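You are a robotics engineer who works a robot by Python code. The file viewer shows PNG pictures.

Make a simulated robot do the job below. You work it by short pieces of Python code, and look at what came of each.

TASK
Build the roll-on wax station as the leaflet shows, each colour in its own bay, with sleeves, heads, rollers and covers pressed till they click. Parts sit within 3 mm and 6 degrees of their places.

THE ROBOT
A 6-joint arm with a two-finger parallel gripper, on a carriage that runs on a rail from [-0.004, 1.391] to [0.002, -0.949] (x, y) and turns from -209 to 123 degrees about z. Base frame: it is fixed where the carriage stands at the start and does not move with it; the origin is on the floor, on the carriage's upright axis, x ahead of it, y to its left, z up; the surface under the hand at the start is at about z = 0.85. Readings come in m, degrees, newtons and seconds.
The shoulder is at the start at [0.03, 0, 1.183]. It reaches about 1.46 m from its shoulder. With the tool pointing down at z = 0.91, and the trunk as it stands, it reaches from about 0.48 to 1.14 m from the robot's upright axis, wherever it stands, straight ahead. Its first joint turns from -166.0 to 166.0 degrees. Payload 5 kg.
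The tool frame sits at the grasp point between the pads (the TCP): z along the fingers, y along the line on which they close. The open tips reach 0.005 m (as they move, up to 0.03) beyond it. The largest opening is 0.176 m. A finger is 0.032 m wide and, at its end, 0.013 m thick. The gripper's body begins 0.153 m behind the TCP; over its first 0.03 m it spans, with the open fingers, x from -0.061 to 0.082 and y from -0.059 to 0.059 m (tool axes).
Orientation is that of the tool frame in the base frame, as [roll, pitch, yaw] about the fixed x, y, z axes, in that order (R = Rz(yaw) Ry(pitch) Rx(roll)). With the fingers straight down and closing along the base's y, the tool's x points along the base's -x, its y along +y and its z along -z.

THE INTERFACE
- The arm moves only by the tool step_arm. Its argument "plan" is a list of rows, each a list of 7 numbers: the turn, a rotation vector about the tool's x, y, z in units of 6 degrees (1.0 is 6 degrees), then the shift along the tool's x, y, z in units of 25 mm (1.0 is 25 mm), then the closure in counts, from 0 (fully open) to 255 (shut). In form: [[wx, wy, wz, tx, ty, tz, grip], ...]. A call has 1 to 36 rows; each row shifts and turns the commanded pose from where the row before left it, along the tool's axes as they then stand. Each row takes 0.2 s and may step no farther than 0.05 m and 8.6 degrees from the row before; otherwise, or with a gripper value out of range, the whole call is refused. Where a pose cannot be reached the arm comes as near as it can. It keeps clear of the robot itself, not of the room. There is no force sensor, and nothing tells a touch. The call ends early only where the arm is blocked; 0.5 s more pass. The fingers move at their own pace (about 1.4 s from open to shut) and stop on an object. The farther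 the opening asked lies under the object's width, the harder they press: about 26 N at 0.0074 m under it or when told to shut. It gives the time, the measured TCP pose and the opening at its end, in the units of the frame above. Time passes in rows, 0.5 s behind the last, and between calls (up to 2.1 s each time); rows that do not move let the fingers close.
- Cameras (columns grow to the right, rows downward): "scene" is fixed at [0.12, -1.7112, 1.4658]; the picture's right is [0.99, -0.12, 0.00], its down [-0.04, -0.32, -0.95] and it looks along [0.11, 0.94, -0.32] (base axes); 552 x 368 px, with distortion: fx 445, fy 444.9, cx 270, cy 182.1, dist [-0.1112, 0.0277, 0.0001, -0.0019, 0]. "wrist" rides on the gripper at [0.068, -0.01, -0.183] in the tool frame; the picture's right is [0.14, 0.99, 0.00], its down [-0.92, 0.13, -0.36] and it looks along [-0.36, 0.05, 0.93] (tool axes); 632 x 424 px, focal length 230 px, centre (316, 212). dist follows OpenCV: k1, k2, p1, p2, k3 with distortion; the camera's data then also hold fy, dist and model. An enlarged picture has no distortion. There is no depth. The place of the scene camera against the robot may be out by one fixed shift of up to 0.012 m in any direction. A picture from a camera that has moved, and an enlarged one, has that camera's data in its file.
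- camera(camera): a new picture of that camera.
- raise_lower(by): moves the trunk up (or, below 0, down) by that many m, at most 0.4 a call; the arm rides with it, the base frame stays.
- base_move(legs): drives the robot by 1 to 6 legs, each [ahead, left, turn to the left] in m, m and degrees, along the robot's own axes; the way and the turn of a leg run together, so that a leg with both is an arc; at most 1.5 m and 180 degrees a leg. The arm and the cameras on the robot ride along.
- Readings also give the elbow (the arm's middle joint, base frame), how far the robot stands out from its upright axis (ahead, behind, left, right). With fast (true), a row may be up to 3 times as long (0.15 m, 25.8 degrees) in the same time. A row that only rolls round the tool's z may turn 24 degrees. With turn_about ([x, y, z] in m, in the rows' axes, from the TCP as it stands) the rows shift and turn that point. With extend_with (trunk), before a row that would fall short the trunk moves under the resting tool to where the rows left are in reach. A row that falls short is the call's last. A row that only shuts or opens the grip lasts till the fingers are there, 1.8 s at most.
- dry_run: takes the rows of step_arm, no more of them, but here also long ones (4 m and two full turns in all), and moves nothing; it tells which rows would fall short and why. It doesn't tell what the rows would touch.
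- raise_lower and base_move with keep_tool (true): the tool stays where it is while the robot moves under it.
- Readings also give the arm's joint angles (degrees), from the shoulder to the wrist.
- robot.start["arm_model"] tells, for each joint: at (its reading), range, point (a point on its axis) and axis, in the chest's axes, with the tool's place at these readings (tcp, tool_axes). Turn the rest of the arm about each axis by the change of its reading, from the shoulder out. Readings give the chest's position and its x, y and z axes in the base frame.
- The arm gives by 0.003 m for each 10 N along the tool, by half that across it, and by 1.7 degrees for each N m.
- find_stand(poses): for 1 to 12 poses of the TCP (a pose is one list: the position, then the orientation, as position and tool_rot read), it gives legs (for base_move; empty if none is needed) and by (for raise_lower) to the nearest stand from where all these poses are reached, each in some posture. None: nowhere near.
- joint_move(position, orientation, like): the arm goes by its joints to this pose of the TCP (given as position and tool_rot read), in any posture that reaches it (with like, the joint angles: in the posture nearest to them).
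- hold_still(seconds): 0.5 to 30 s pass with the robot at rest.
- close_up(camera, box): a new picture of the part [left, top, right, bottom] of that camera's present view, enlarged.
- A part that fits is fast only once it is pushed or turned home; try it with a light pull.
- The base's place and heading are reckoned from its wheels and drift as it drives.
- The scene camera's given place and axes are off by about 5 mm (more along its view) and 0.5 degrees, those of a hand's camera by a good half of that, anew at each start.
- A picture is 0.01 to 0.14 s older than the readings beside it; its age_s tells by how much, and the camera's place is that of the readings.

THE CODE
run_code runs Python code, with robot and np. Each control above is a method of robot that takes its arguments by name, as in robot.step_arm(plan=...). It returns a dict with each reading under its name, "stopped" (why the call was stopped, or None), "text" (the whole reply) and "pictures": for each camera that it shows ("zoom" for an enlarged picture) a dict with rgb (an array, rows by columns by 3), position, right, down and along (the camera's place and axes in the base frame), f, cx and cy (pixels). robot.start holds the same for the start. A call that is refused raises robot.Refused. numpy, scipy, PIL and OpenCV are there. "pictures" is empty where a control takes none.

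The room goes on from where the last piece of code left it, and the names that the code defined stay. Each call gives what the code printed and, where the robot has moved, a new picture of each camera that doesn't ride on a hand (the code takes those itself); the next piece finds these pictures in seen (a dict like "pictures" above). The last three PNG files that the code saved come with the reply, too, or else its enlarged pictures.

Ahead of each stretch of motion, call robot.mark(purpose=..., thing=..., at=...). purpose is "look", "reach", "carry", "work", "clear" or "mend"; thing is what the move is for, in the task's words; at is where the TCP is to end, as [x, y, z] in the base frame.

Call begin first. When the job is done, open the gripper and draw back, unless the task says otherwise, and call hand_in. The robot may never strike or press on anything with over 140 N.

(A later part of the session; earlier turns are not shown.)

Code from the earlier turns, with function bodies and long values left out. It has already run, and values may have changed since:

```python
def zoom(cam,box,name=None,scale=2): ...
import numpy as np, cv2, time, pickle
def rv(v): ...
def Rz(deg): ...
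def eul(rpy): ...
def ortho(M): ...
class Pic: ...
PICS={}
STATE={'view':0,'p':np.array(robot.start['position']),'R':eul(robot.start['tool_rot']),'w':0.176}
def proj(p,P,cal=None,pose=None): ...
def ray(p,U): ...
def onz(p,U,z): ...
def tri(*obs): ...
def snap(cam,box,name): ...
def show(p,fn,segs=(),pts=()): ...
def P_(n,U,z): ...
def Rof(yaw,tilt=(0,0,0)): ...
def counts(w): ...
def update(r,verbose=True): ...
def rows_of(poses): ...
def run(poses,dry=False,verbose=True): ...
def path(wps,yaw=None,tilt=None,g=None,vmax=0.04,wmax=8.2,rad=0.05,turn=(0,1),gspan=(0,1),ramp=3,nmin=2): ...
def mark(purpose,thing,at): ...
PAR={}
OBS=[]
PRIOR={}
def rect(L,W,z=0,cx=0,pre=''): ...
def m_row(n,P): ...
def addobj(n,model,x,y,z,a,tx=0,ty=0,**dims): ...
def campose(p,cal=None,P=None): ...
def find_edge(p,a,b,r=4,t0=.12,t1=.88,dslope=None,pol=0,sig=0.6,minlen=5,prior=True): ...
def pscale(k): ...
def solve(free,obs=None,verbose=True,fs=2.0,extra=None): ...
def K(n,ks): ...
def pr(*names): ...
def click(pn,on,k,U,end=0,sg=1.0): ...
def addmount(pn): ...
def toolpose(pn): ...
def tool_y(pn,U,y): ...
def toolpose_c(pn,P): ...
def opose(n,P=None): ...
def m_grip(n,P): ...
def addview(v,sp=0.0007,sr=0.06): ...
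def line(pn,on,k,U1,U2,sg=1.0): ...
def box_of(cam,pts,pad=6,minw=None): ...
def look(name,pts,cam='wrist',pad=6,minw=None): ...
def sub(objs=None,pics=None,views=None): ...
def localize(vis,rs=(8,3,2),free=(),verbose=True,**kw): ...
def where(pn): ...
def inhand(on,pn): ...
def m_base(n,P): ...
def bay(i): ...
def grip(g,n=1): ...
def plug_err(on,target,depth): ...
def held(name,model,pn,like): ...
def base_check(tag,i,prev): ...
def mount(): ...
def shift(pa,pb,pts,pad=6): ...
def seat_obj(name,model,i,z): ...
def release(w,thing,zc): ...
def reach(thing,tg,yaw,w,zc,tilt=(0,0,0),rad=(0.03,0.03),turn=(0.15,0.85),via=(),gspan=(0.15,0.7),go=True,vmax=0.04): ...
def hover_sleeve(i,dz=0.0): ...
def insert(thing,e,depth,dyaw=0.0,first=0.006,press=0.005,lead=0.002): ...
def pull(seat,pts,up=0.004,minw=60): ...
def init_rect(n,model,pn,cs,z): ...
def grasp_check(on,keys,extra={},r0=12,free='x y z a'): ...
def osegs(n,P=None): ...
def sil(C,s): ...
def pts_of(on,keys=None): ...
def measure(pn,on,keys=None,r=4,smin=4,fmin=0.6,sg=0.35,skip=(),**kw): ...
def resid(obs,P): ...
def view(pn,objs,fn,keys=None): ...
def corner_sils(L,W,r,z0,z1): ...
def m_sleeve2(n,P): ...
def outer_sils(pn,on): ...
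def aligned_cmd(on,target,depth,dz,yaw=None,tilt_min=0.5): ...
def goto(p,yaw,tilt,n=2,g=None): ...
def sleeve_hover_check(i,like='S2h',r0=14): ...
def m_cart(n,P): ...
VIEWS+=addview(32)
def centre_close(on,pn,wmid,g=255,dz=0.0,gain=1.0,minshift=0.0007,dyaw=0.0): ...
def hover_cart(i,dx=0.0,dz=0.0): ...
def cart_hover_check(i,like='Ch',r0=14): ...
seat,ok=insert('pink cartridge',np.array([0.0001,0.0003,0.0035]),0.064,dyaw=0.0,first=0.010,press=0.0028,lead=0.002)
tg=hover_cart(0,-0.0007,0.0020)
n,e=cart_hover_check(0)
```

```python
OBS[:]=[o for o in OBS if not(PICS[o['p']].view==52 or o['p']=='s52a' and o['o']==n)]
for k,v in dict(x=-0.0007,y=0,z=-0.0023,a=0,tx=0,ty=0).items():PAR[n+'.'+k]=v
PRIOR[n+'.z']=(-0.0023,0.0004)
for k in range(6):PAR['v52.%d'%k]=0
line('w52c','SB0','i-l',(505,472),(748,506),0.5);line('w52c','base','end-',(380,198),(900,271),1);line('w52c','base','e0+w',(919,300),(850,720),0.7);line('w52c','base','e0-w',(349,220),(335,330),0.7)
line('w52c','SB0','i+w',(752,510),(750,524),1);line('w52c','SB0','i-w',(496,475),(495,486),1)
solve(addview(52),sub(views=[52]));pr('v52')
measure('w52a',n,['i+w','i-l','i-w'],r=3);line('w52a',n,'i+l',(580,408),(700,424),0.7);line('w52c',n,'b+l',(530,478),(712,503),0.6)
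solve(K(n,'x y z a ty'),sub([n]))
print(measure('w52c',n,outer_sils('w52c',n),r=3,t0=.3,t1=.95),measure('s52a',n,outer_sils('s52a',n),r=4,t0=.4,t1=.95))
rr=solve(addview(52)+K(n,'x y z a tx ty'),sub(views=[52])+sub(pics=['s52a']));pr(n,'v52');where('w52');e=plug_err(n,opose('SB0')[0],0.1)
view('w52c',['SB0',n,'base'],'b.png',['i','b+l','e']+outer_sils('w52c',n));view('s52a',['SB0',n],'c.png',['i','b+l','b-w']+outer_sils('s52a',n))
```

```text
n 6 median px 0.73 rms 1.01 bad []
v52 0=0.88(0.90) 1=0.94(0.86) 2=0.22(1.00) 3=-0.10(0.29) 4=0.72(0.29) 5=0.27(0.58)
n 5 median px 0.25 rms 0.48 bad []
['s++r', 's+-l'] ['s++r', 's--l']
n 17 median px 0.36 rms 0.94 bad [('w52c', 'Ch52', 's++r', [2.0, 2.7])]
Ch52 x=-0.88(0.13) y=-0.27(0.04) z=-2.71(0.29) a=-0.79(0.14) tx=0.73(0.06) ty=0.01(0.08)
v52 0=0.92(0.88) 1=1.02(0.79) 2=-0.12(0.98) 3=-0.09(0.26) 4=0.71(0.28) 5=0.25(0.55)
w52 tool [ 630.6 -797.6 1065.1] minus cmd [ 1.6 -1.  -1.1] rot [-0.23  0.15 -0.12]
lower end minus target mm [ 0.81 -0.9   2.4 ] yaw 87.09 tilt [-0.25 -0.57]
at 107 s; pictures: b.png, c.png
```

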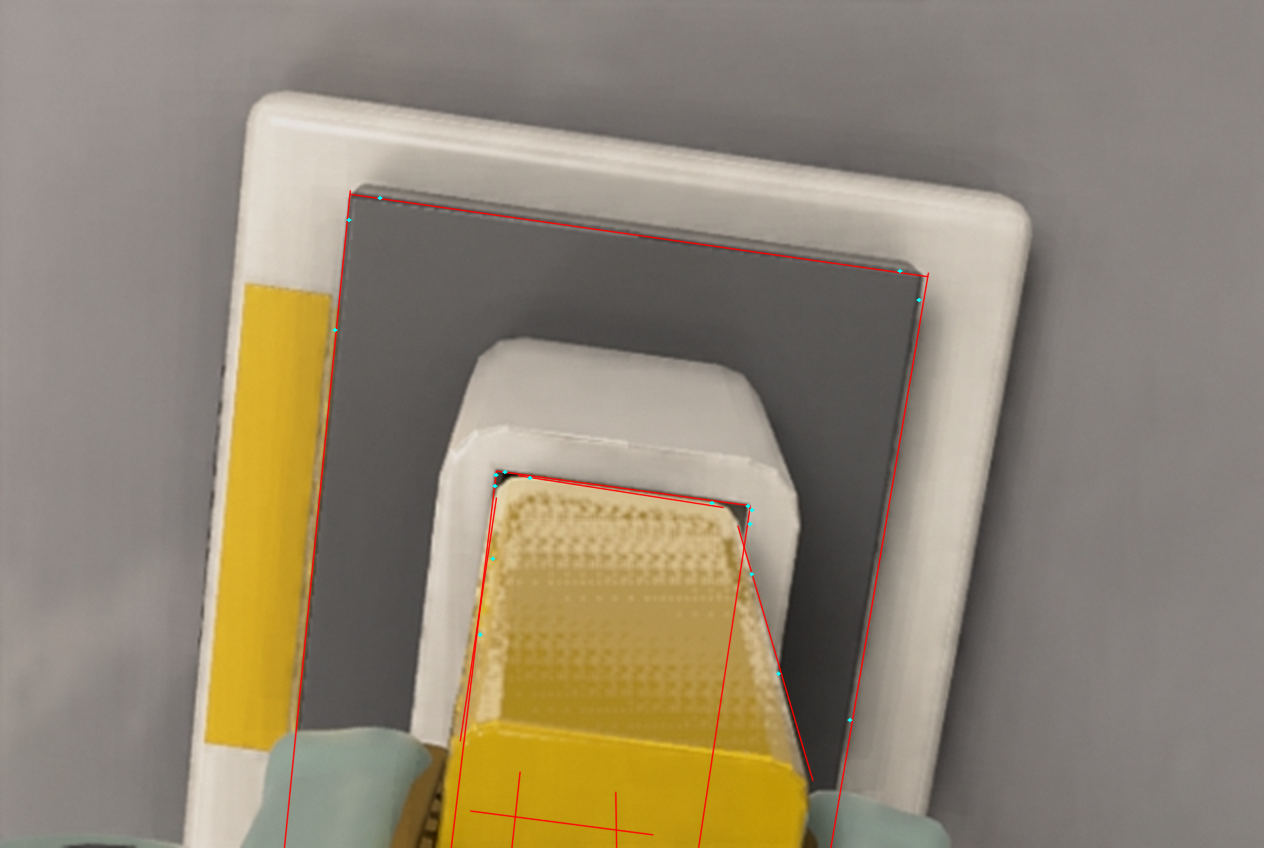

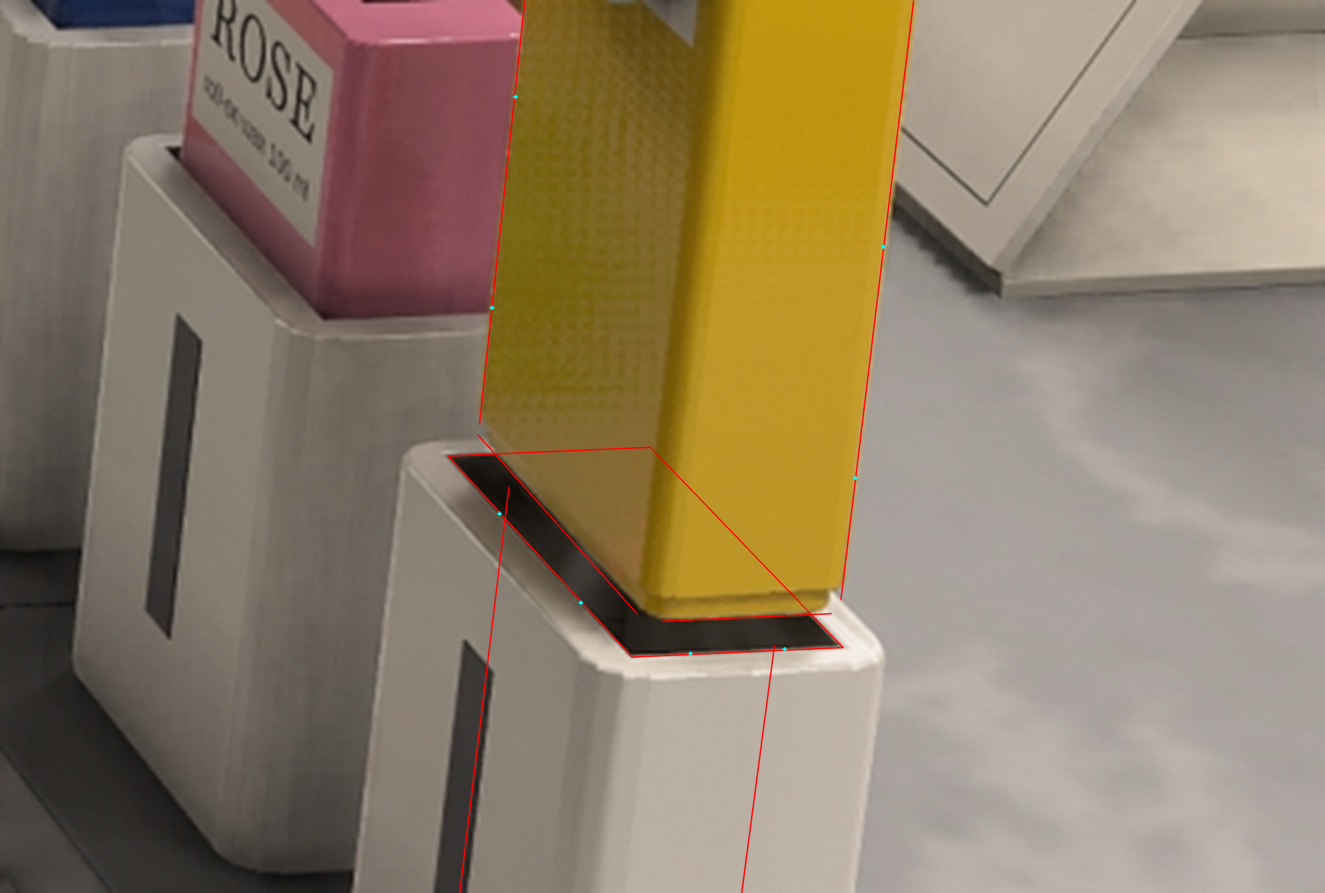

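```python
seat,ok=insert('yellow cartridge',np.array([0.0007,-0.0011,0.0037]),0.064,dyaw=0.3,first=0.010,press=0.0022,lead=0.002)
addobj('CB0',m_cart,*opose('SB0')[0][:2],0.9969,PAR['base.a'])
look('s54a',np.r_[pts_of('CB0',['o']),pts_of('SB0',['o'])],'scene',minw=60);view('s54a',['CB0','SB0'],'c.png',['i','o'])
snap('scene',[330,228,372,264],'sHgp');snap('scene',[320,172,362,202],'sHby')
show('sHgp','a.png');show('sHby','b.png')
```

```text
v53 t=108.9 stopped: None pos [ 0.6308 -0.7957  1.0505] meas-cmd mm [ 2.5 -0.2 -2. ] rot err [-0.29  0.21 -0.  ] w 0.0241 j [52.9, 53.4, 0.0, 60.7, -0.3, 65.9, -141.2] chest [0.001, 0.0005, 1.1838]
v54 t=110.6 stopped: None pos [ 0.6295 -0.7966  0.9984] meas-cmd mm [ 1.2 -1.1  2.1] rot err [0.  0.  0.1] w 0.0241 j [53.0, 55.5, 0.0, 62.6, 0.0, 61.9, -141.4] chest [0.0007, 0.0008, 1.1839]
at 111 s; pictures: scene, c.png, a.png, b.png
```

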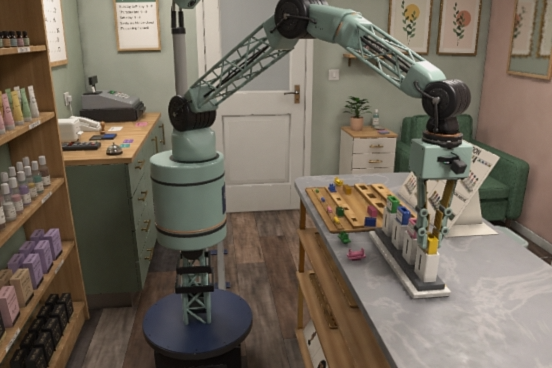

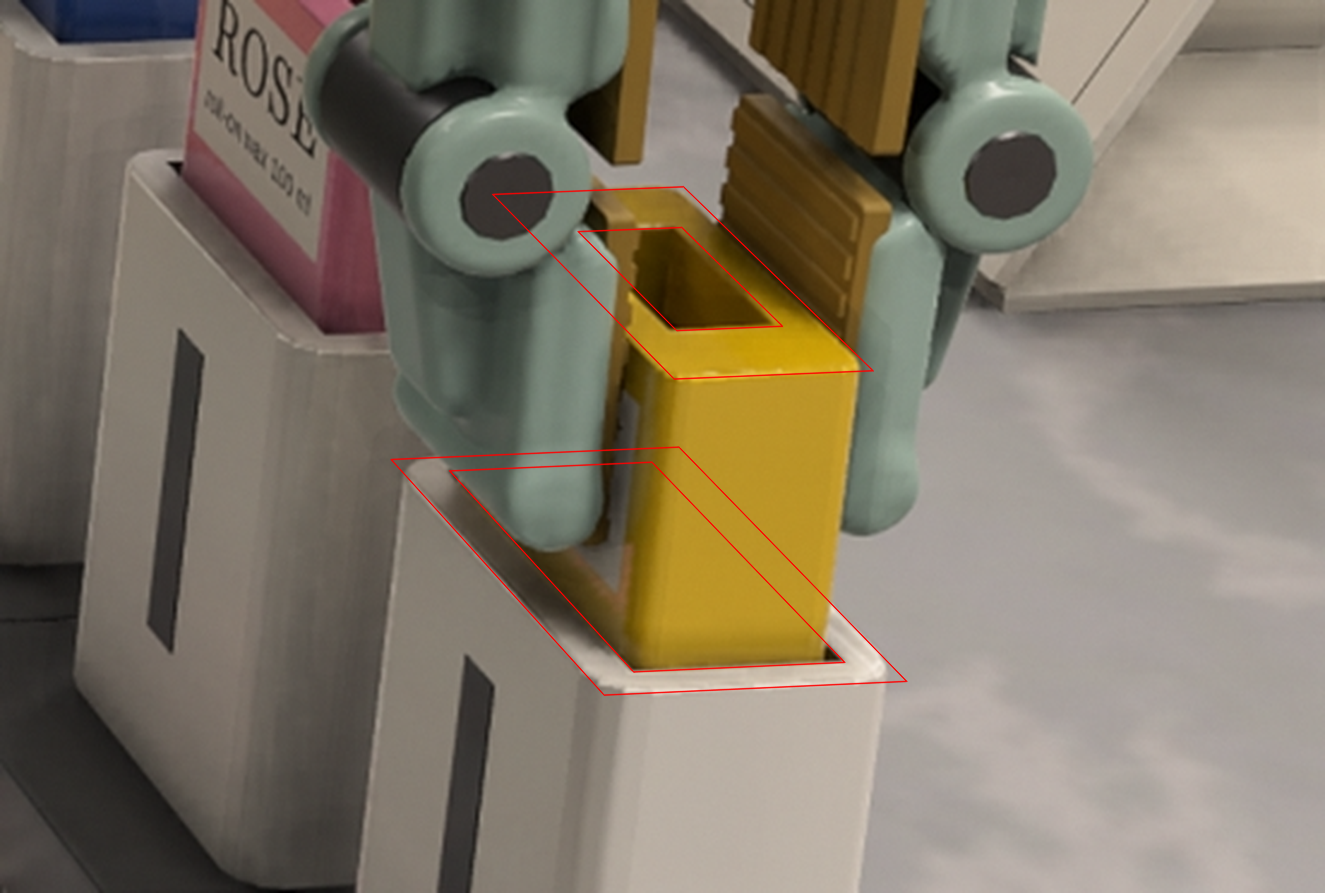

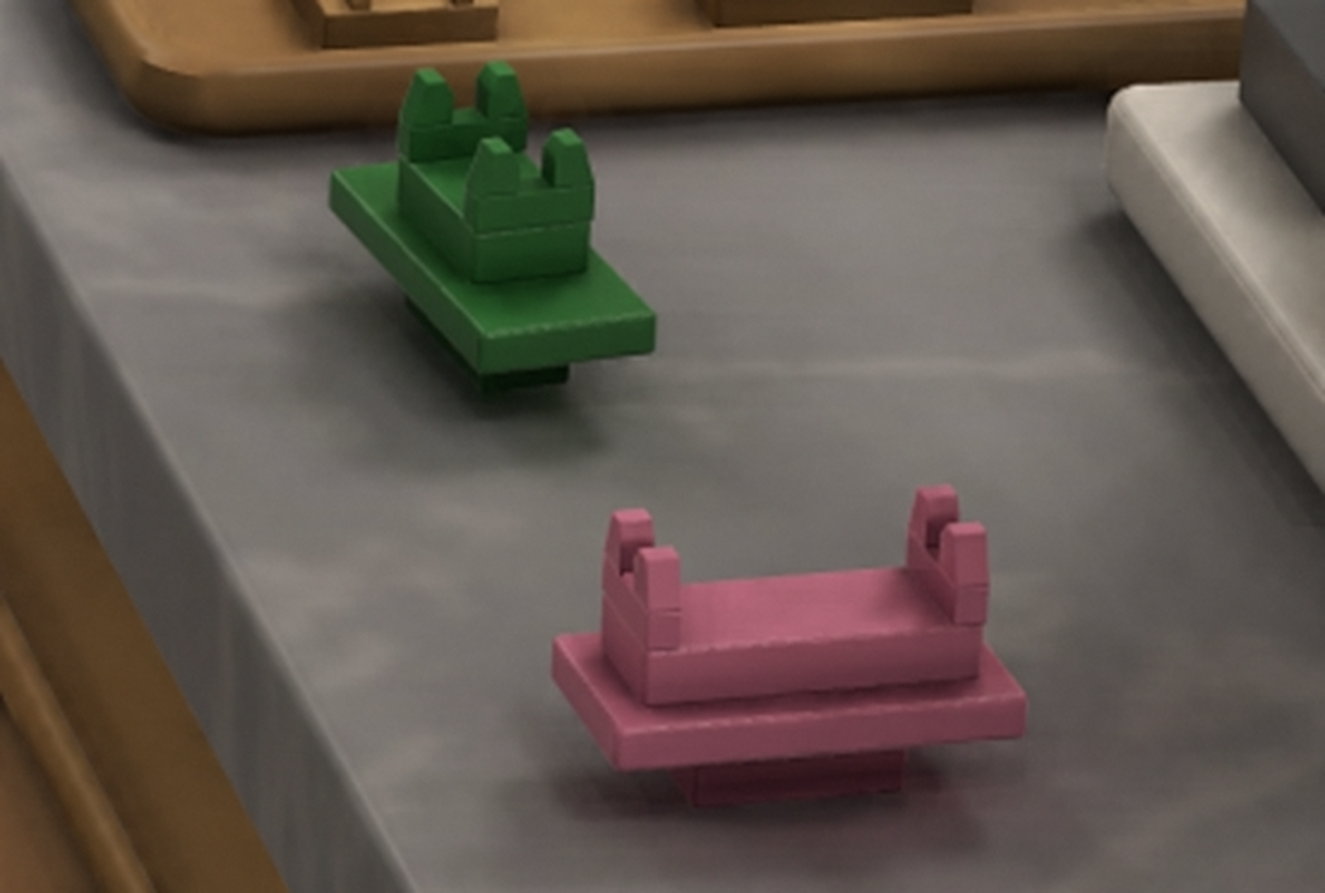

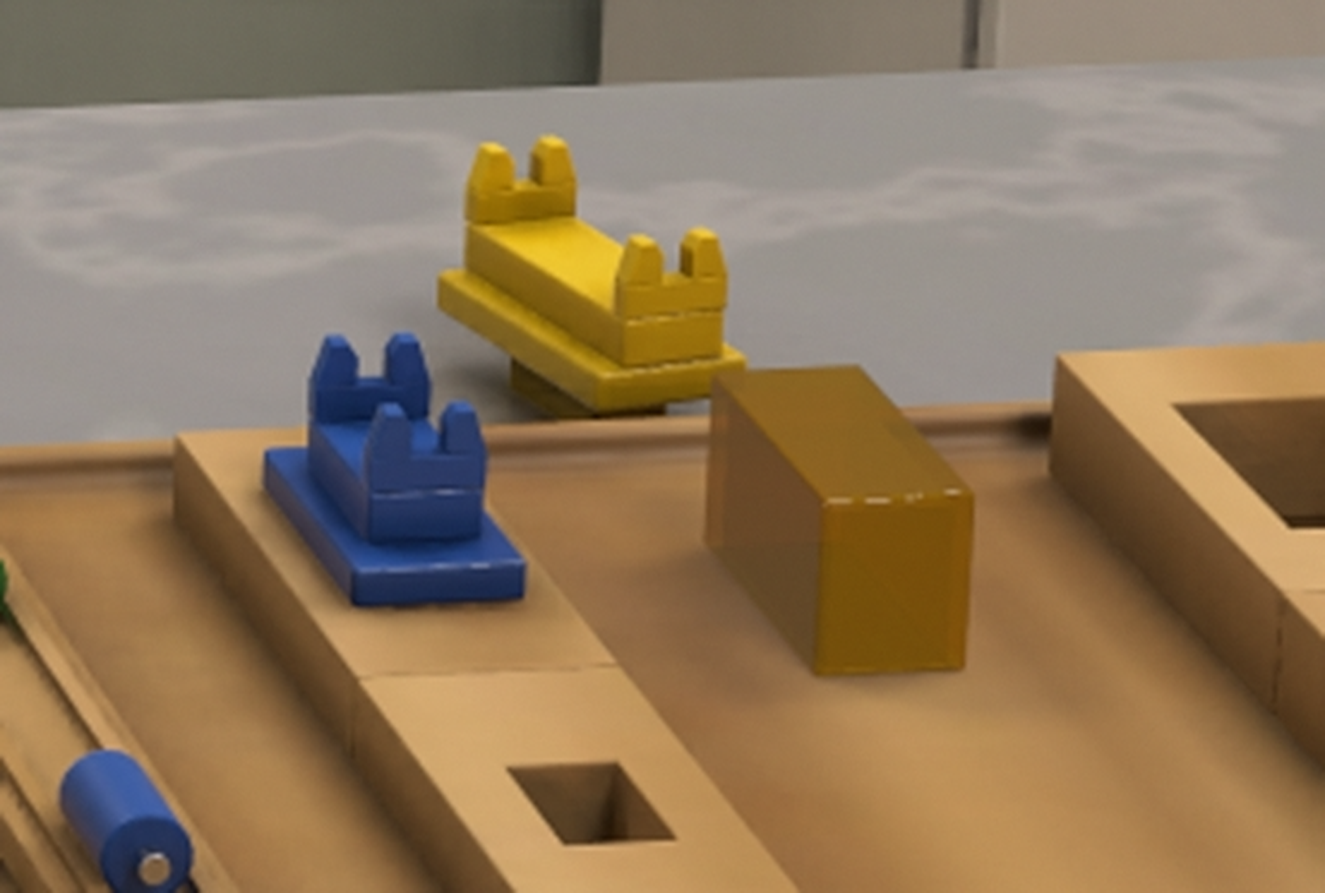

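```python
OBS[:]=[o for o in OBS if not(o['o'].startswith('Ch') or PICS[o['p']].view in(40,46,52) and o['o']=='base')]
PAR.update({'H.L':0.05,'H.W':0.024,'H.T':0.005,'H.Wb':0.016,'H.Hb':0.007,'H.PH':0.010,'H.PL':0.026,'H.PW':0.012,'H.Ht':0.020,'H.Hs':0.012,'H.Tf':0.004,'H.yo':0.0062,'H.yi':0.0038,'H.yg':0.0025,'H.Wf':0.0164})
PAR.update({'Lb.g':0.025,'Lb.b':0.033,'Lb.p':0.041,'Lb.y':0.047})
def m_head(n,P):
    Lb=P['Lb.'+n[1]];d=rect(P['H.L']-0.0004,P['H.W']-0.0004,-0.0002,0,'f');d.update(rect(P['H.L'],P['H.W'],-P['H.T'],0,'g'))
    for k,(A,B) in rect(P['H.L']-0.0003,P['H.W']-0.0003,0,0,'v').items(): d[k]=(A,A-[0,0,P['H.T']])
    d.update(rect(Lb,P['H.Wb'],P['H.Hb'],0,'b'));d.update(rect(Lb,P['H.Wb'],0,0,'c'))
    for k,(A,B) in rect(Lb,P['H.Wf'],0,0,'u').items(): d[k]=(A,A+[0,0,P['H.Hs']])
    pl=rect(P['H.PL'],P['H.PW'],-P['H.T']-P['H.PH'],0,'p');d.update(pl)
    for k,(A,B) in pl.items(): d['q'+k[1:]]=(A,A+[0,0,P['H.PH']*0.7])
    for sx in'+-':
        for sy in'+-':
            X,Y=int(sx+'1'),int(sy+'1');x0,x1=X*Lb/2,X*(Lb/2-P['H.Tf']);z=P['H.Ht'];k='t'+sx+sy
            yo,yi,yg=Y*P['H.yo'],Y*P['H.yi'],Y*P['H.yg'];A=lambda *v:np.array(v)
            d[k+'c']=(A((x0+x1)/2,(yo+yi)/2,z),A((x0+x1)/2,(yo+yi)/2,z+1e-4))
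            d[k+'o']=(A(x0,yo,z),A(x1,yo,z));d[k+'i']=(A(x0,yi,z),A(x1,yi,z));d[k+'e']=(A(x0,yo,z),A(x0,yi,z));d[k+'n']=(A(x1,yo,z),A(x1,yi,z))
            d['r'+sx+sy+'e']=(A(x0,yo,z),A(x0,Y*P['H.Wf']/2,P['H.Hs']+0.002));d['r'+sx+sy+'n']=(A(x1,yo,z),A(x1,Y*P['H.Wf']/2,P['H.Hs']+0.002))
            d['r'+sx+sy+'g']=(A(x0,yg,z-0.003),A(x0,yg,P['H.Hs']))
    return d
init_rect('Hg',m_head,'w0a',[(645,276),(675,380),(866,381),(840,279)],0.866)
init_rect('Hp',m_head,'w0a',[(206,150),(270,376),(365,382),(302,158)],0.866)
init_rect('Hb',m_head,'w0c',[(365,380),(357,467),(531,490),(542,403)],0.8735)
init_rect('Hy',m_head,'w0c',[(676,643),(680,720),(848,708),(844,630)],0.866)
localize({'w44h':{'rowC':['h3'],'rowS':['h3']}},rs=(8,3,2))
localize({'w50h':{'rowC':['h0'],'rowS':['h0']},'w50i':{'rowS':['h1','h2']}},rs=(8,3,2));VIEWS+=addview(44)+addview(50)
view('sHgp',['Hg','Hp'],'a.png');view('w34p',['Hp'],'b.png');view('w32b',['Hb'],'c.png')
```

```text
Hg [ 0.5001 -0.5078  0.866 ] 97.5 49.3 23.0
Hp [ 0.5029 -0.6233  0.866 ] 1.8 49.3 23.6
Hb [ 0.5705 -0.0826  0.8735] 90.9 49.3 23.5
Hy [0.626  0.0183 0.866 ] 102.3 49.9 23.3
n 8 median px 0.08 rms 0.13 bad []
v44 0=0.31(0.95) 1=-0.22(0.92) 2=0.55(0.69) 3=0.45(0.26) 4=0.15(0.26) 5=-0.44(0.24)
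n 19 median px 0.08 rms 0.1 bad []
v50 0=0.91(0.40) 1=-1.02(0.62) 2=-1.22(0.21) 3=-0.31(0.15) 4=-0.70(0.10) 5=0.57(0.10)
at 111 s; pictures: a.png, b.png, c.png
```

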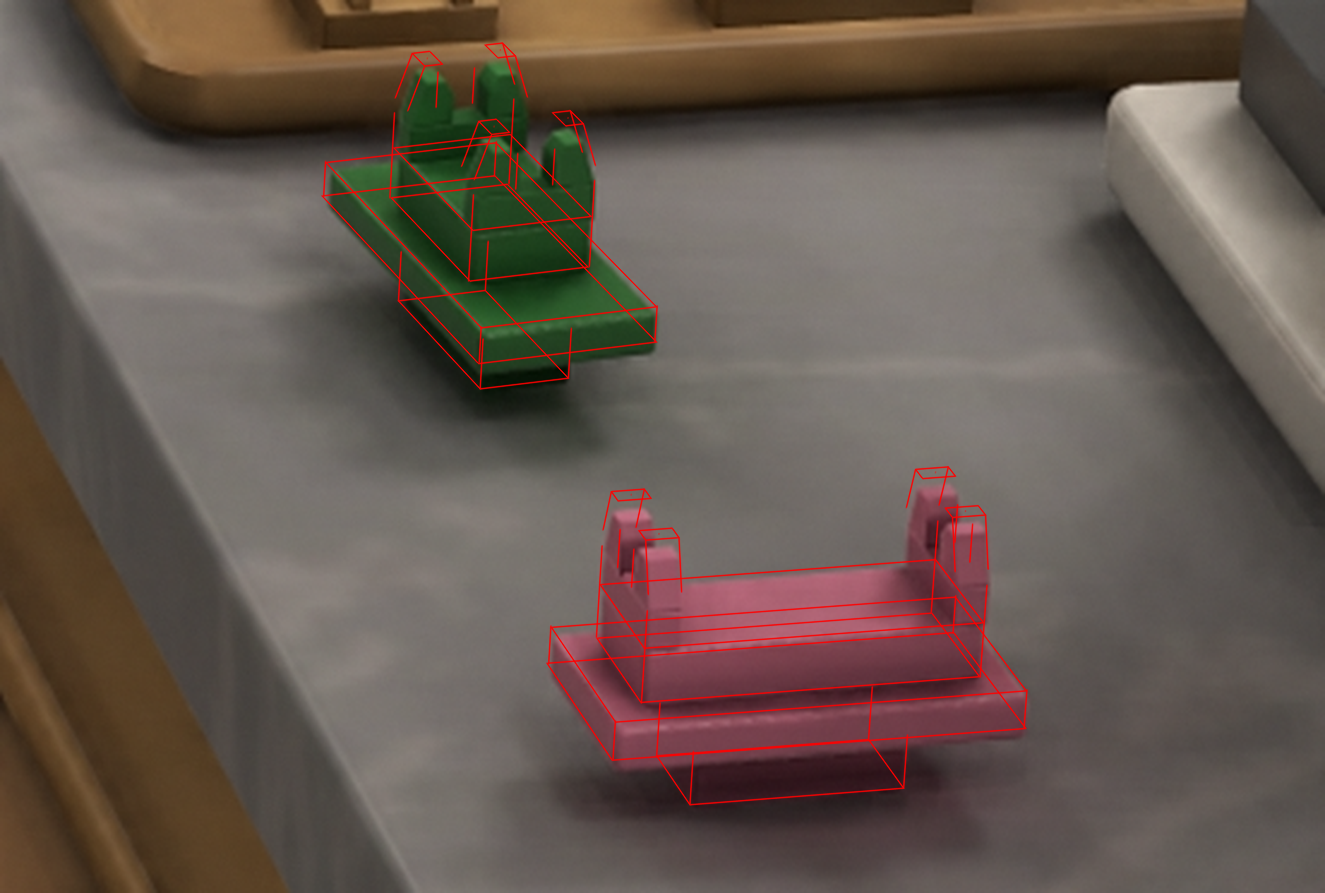

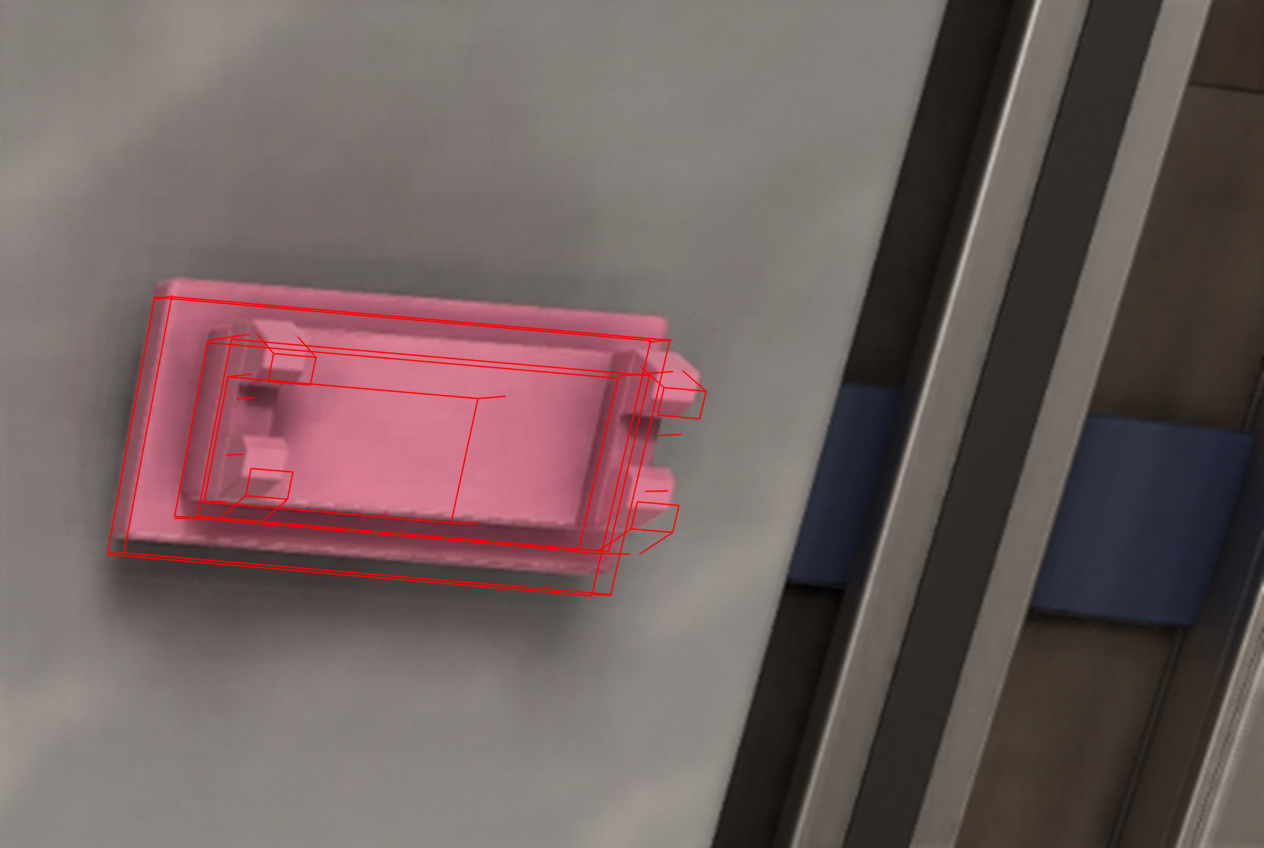

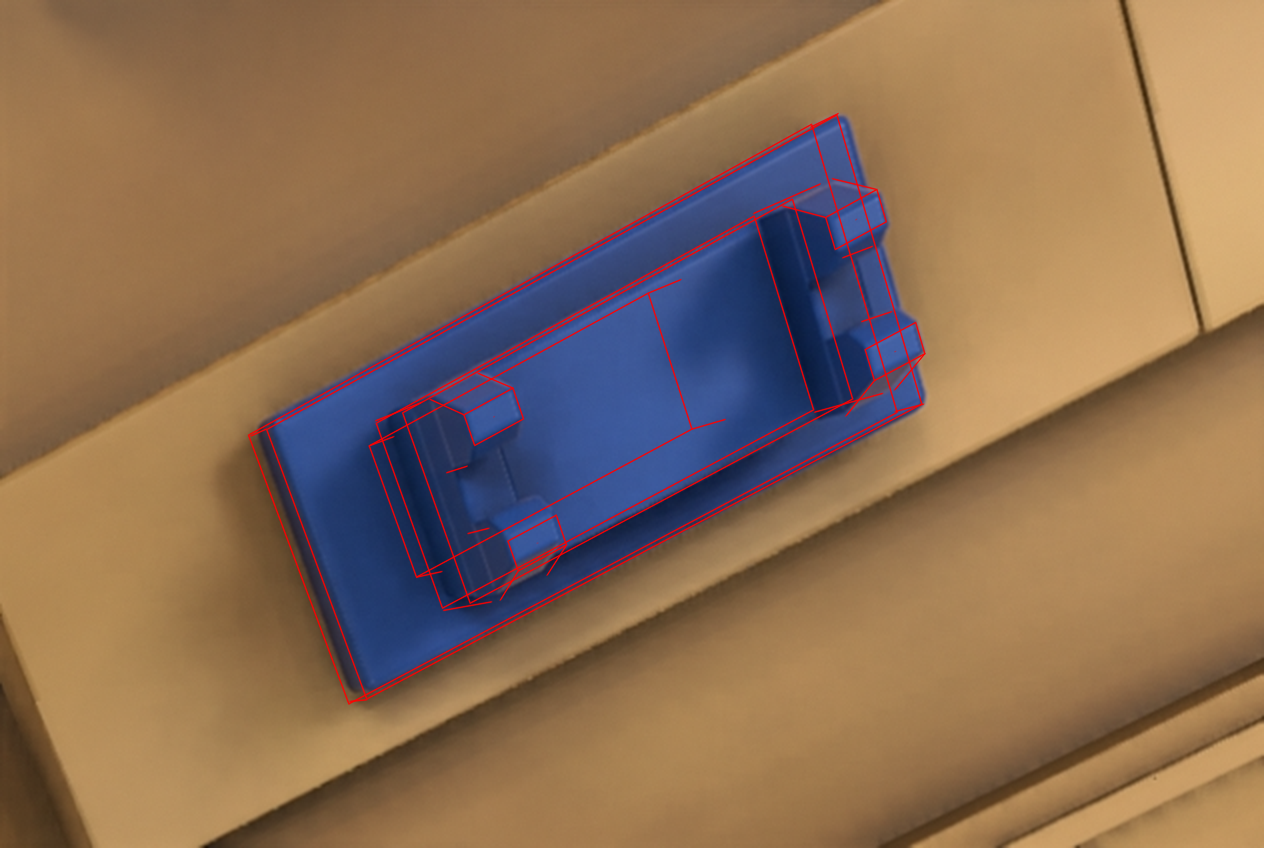

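```python
HEADS=['Hg','Hb','Hp','Hy']
for k,U in [('f+w',(331,170)),('f-l',(481,334)),('f-w',(656,313)),('g+w',(331,205)),('g-l',(480,373)),('g-w',(654,350)),('c-l',(472,282)),('c-w',(586,270)),('b-l',(474,236)),('b-w',(589,223)),('p-l',(481,391)),('p-w',(568,380)),('t++c',(428,73)),('t+-c',(498,66)),('t-+c',(492,142)),('t--c',(566,133))]: click('sHgp','Hg',k,U)
for k,U in [('f-l',(553,635)),('f-w',(618,730)),('f+l',(1027,699)),('g-w',(616,769)),('g+l',(1025,735)),('c-w',(646,702)),('c+l',(979,677)),('b-w',(648,654)),('b+l',(981,627)),('p-w',(694,806)),('p+l',(903,790)),('t-+c',(630,513)),('t--c',(659,552)),('t++c',(935,490)),('t+-c',(965,527))]: click('sHgp','Hp',k,U)
for k,U in [('f+l',(172,278)),('f-w',(668,317)),('f+w',(128,537)),('f-l',(609,572)),('t+-c',(286,360)),('t++c',(261,473)),('t--c',(675,393)),('t-+c',(650,503))]: click('w34p','Hp',k,U,sg=1.5)
for k,U in [('f+w',(264,449)),('f-l',(353,569)),('f-w',(526,561)),('g-l',(352,605)),('g-w',(524,598)),('c-l',(369,543)),('c-w',(481,538)),('t++c',(334,337)),('t+-c',(403,336)),('t-+c',(389,406)),('t--c',(458,403))]: click('sHby','Hb',k,U)
for k,U in [('t+-c',(491,415)),('t++c',(535,541)),('t--c',(858,219)),('t-+c',(897,348))]: click('w32b','Hb',k,U,sg=1.5)
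for k,U in [('f+w',(439,272)),('f-l',(597,375)),('g+w',(438,305)),('c-l',(622,366)),('c-w',(722,358)),('t++c',(490,146)),('t+-c',(551,139)),('t-+c',(641,238)),('t--c',(704,232))]: click('sHby','Hy',k,U)
for k,U in [('f+w',(840,279)),('f-l',(645,276)),('f-w',(675,380)),('f+l',(866,381))]: click('w0a','Hg',k,U)
for k,U in [('f+w',(844,630)),('f-l',(676,643)),('f-w',(680,720))]: click('w0c','Hy',k,U)
HD=K('H','L W T Wb Hb PH PL PW Ht yo')+K('Lb','g b p y')
HP=[k for h in HEADS for k in K(h,'x y z a')]
solve(HP+HD,sub(HEADS),fs=5);pr('H','Lb',*HEADS)
def face_keys(pn,on,L,W,top='f',bot='g'):
    """outline of a slab as seen from above: far top edges, near bottom edges"""
    C,_=campose(PICS[pn]);t,R=opose(on);c=R.T@(C-t)
    return [(bot if v else top)+k for k,v in [('+l',c[0]>L/2),('-l',c[0]<-L/2),('+w',c[1]>W/2),('-w',c[1]<-W/2)]]
hv={'Hg':['w34g','w0a'],'Hp':['w34p','w0a'],'Hb':['w32b','w17h','w0k'],'Hy':['w32y','w44y','w0c']}
for rr in(5,2):
    for h,ps in hv.items():
        for pn in ps: measure(pn,h,face_keys(pn,h,.05,.024),r=rr)
    solve(HP+HD,sub(HEADS))
pr('H','Lb',*HEADS)
view('sHgp',['Hg','Hp'],'a.png');view('w34g',['Hg'],'b.png',['f','g','t','b']);view('w32y',['Hy'],'c.png',['f','g','t','b'])
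```

```text
n 70 median px 0.52 rms 1.08 bad []
H L=49.64(0.16) W=23.62(0.15) T=5.46(0.14) Wb=15.29(0.22) Hb=6.89(0.19) PH=9.09(0.22) PL=25.55(0.38) PW=11.64(0.41) Ht=18.58(0.11) Hs=12.00 Tf=4.00 yo=6.00(0.13) yi=3.80 yg=2.50 Wf=16.40
Lb g=24.56(0.42) b=33.30(0.21) p=40.86(0.17) y=49.66(0.64)
Hg x=500.13(0.09) y=-508.41(0.17) z=865.53(0.11) a=97.16(0.26) tx=0.00 ty=0.00
Hb x=570.47(0.08) y=-82.65(0.11) z=874.71(0.12) a=90.32(0.25) tx=0.00 ty=0.00
Hp x=502.89(0.07) y=-624.45(0.09) z=865.80(0.11) a=2.15(0.20) tx=0.00 ty=0.00
Hy x=625.89(0.15) y=18.08(0.36) z=866.03(0.19) a=102.33(0.35) tx=0.00 ty=0.00
n 98 median px 0.47 rms 1.03 bad [('w34g', 'Hg', 'f+w', [-2.2, -1.9]), ('w34p', 'Hp', 'g+w', [-3.5, -3.7]), ('w17h', 'Hb', 'f+w', [3.6, 3.7])]
n 95 median px 0.47 rms 0.87 bad [('w34g', 'Hg', 'g-w', [1.4, 1.7])]
H L=49.84(0.05) W=23.91(0.03) T=5.45(0.11) Wb=15.30(0.24) Hb=6.84(0.19) PH=9.15(0.20) PL=25.45(0.38) PW=11.55(0.42) Ht=18.53(0.11) Hs=12.00 Tf=4.00 yo=6.03(0.14) yi=3.80 yg=2.50 Wf=16.40
Lb g=24.33(0.44) b=33.30(0.22) p=40.79(0.20) y=49.18(0.58)
Hg x=500.19(0.06) y=-508.81(0.06) z=865.79(0.09) a=97.11(0.23) tx=0.00 ty=0.00
Hb x=570.63(0.02) y=-82.76(0.02) z=874.78(0.09) a=90.14(0.10) tx=0.00 ty=0.00
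Hp x=502.95(0.04) y=-624.41(0.04) z=865.75(0.10) a=1.95(0.15) tx=0.00 ty=0.00
Hy x=626.23(0.02) y=18.40(0.05) z=865.99(0.09) a=102.51(0.10) tx=0.00 ty=0.00
at 111 s; pictures: a.png, b.png, c.png
```

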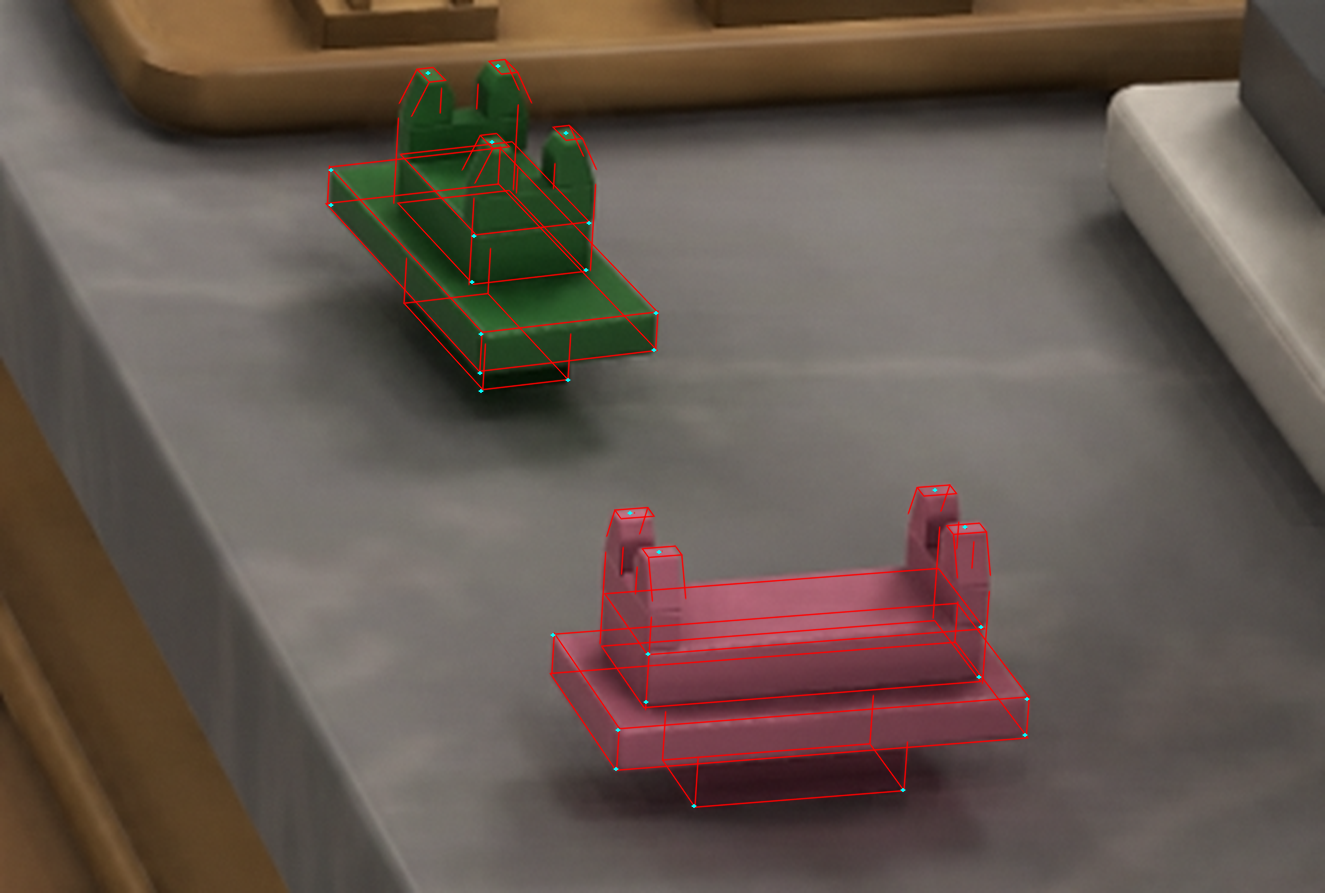

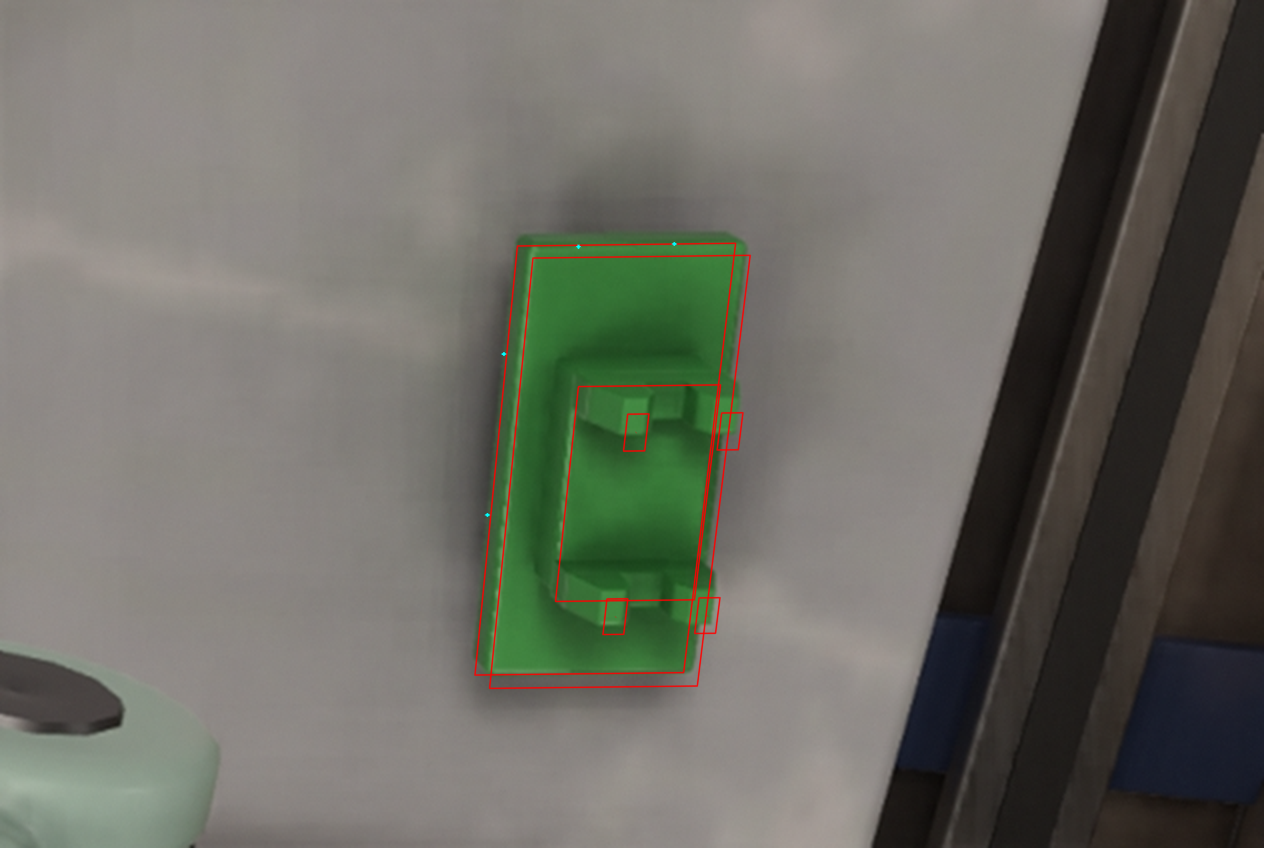

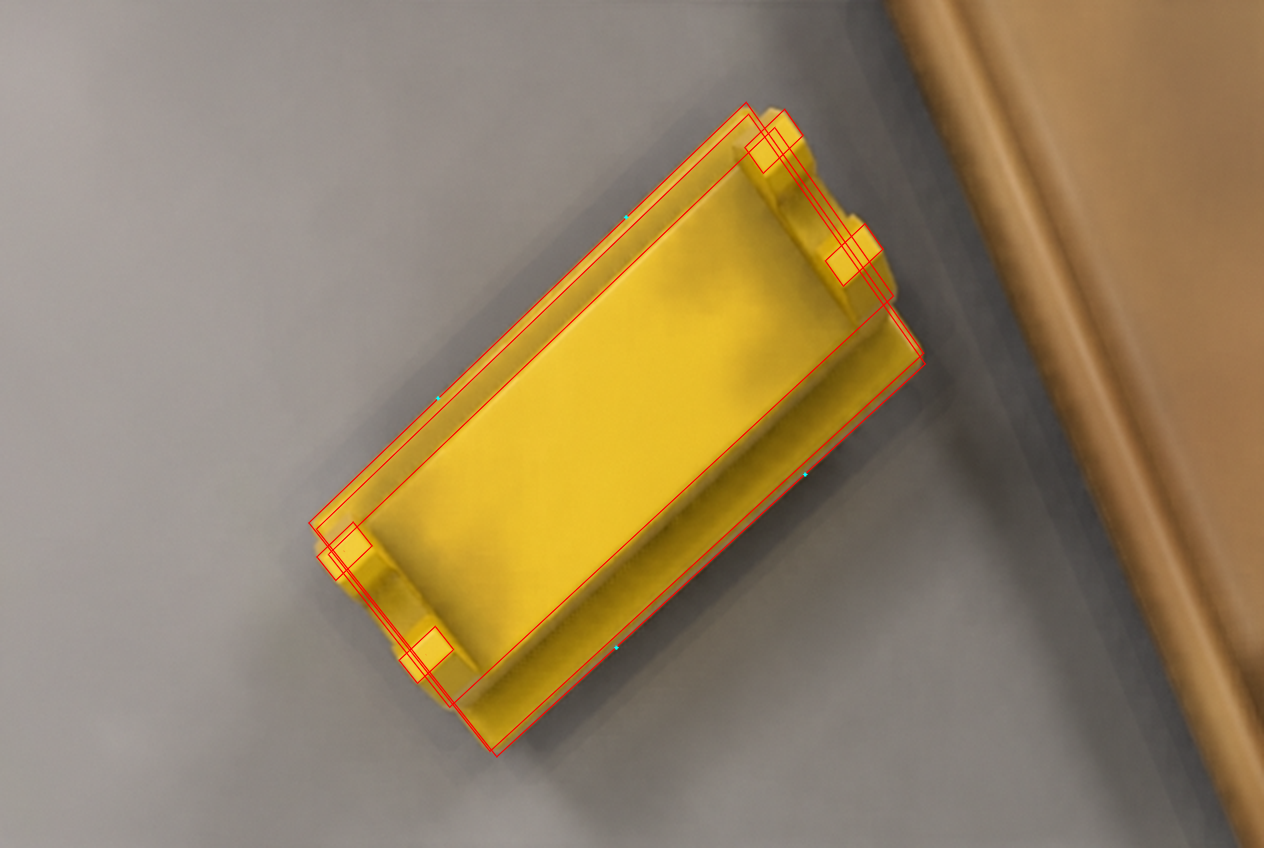

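```python
for rr in(8,3): measure('w50g','CB3',['i'],r=rr);solve(K('CB3','x y z a'),sub(['CB3']),verbose=rr==3)
pr('CB3','SB3')
PAR.update({'Lb.g':0.025,'Lb.b':0.033,'Lb.p':0.041,'Lb.y':0.049})
OBS[:]=[o for o in OBS if o['p']!='w34g'];measure('w10h','Hg',face_keys('w10h','Hg',.05,.024),r=6);solve(K('Hg','x y z a'),sub(['Hg']));pr('Hg')
def tipz(w): return 0.0303-0.088+np.sqrt(0.088**2-((w-0.052)/2)**2)
release(0.044,'yellow cartridge',1.05)
t,R=opose('Hg');r=reach('green head',t+[0,0,0.002+tipz(0.034)]-np.array([0.0005,-0.0003,0.0]),180+PAR['Hg.a'],0.034,1.05,rad=(0.025,0.09))
V=STATE['view'];w='w%d'%V;snap('wrist',None,w);look(w+'a',pts_of('Hg',['g','t']));view(w,['Hg','Hp','base','rowH'],'a.png',['f','h','e']);view(w+'a',['Hg'],'b.png',['f','g','t','b'])
look('s%da'%V,np.r_[pts_of('Hg',['g']),[t+[0,0,0.06]]],'scene',minw=56,pad=2);view('s%da'%V,['Hg'],'c.png',['f','g'])
```

```text
n 7 median px 0.11 rms 0.51 bad []
CB3 x=639.10(0.03) y=-532.74(0.03) z=997.07(0.05) a=88.29(0.24) tx=0.00 ty=0.00
SB3 x=638.67(0.14) y=-532.94(0.15) z=960.22(0.11) a=88.15(0.27) tx=0.00 ty=0.00
n 25 median px 0.56 rms 0.98 bad [('w10h', 'Hg', 'g-w', [2.7, 2.1])]
Hg x=500.19(0.06) y=-508.98(0.04) z=865.79(0.07) a=96.71(0.21) tx=0.00 ty=0.00
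v55 t=111.5 stopped: None pos [ 0.6309 -0.7967  0.9951] meas-cmd mm [ 2.6 -1.2 -1.2] rot err [0.  0.  0.1] w 0.0445 j [53.0, 55.7, 0.0, 62.6, 0.1, 61.7, -141.4] chest [0.001, 0.0006, 1.1838]
v56 t=114.7 stopped: None pos [ 0.5005 -0.5088  0.8977] meas-cmd mm [ 0.8 -0.1  0.1] rot err [0.1  0.01 0.29] w 0.0344 j [47.3, 41.3, 0.0, 114.8, 0.3, 24.0, -144.5] chest [0.0008, 0.0008, 1.1839]
at 115 s; pictures: scene, a.png, b.png, c.png
```

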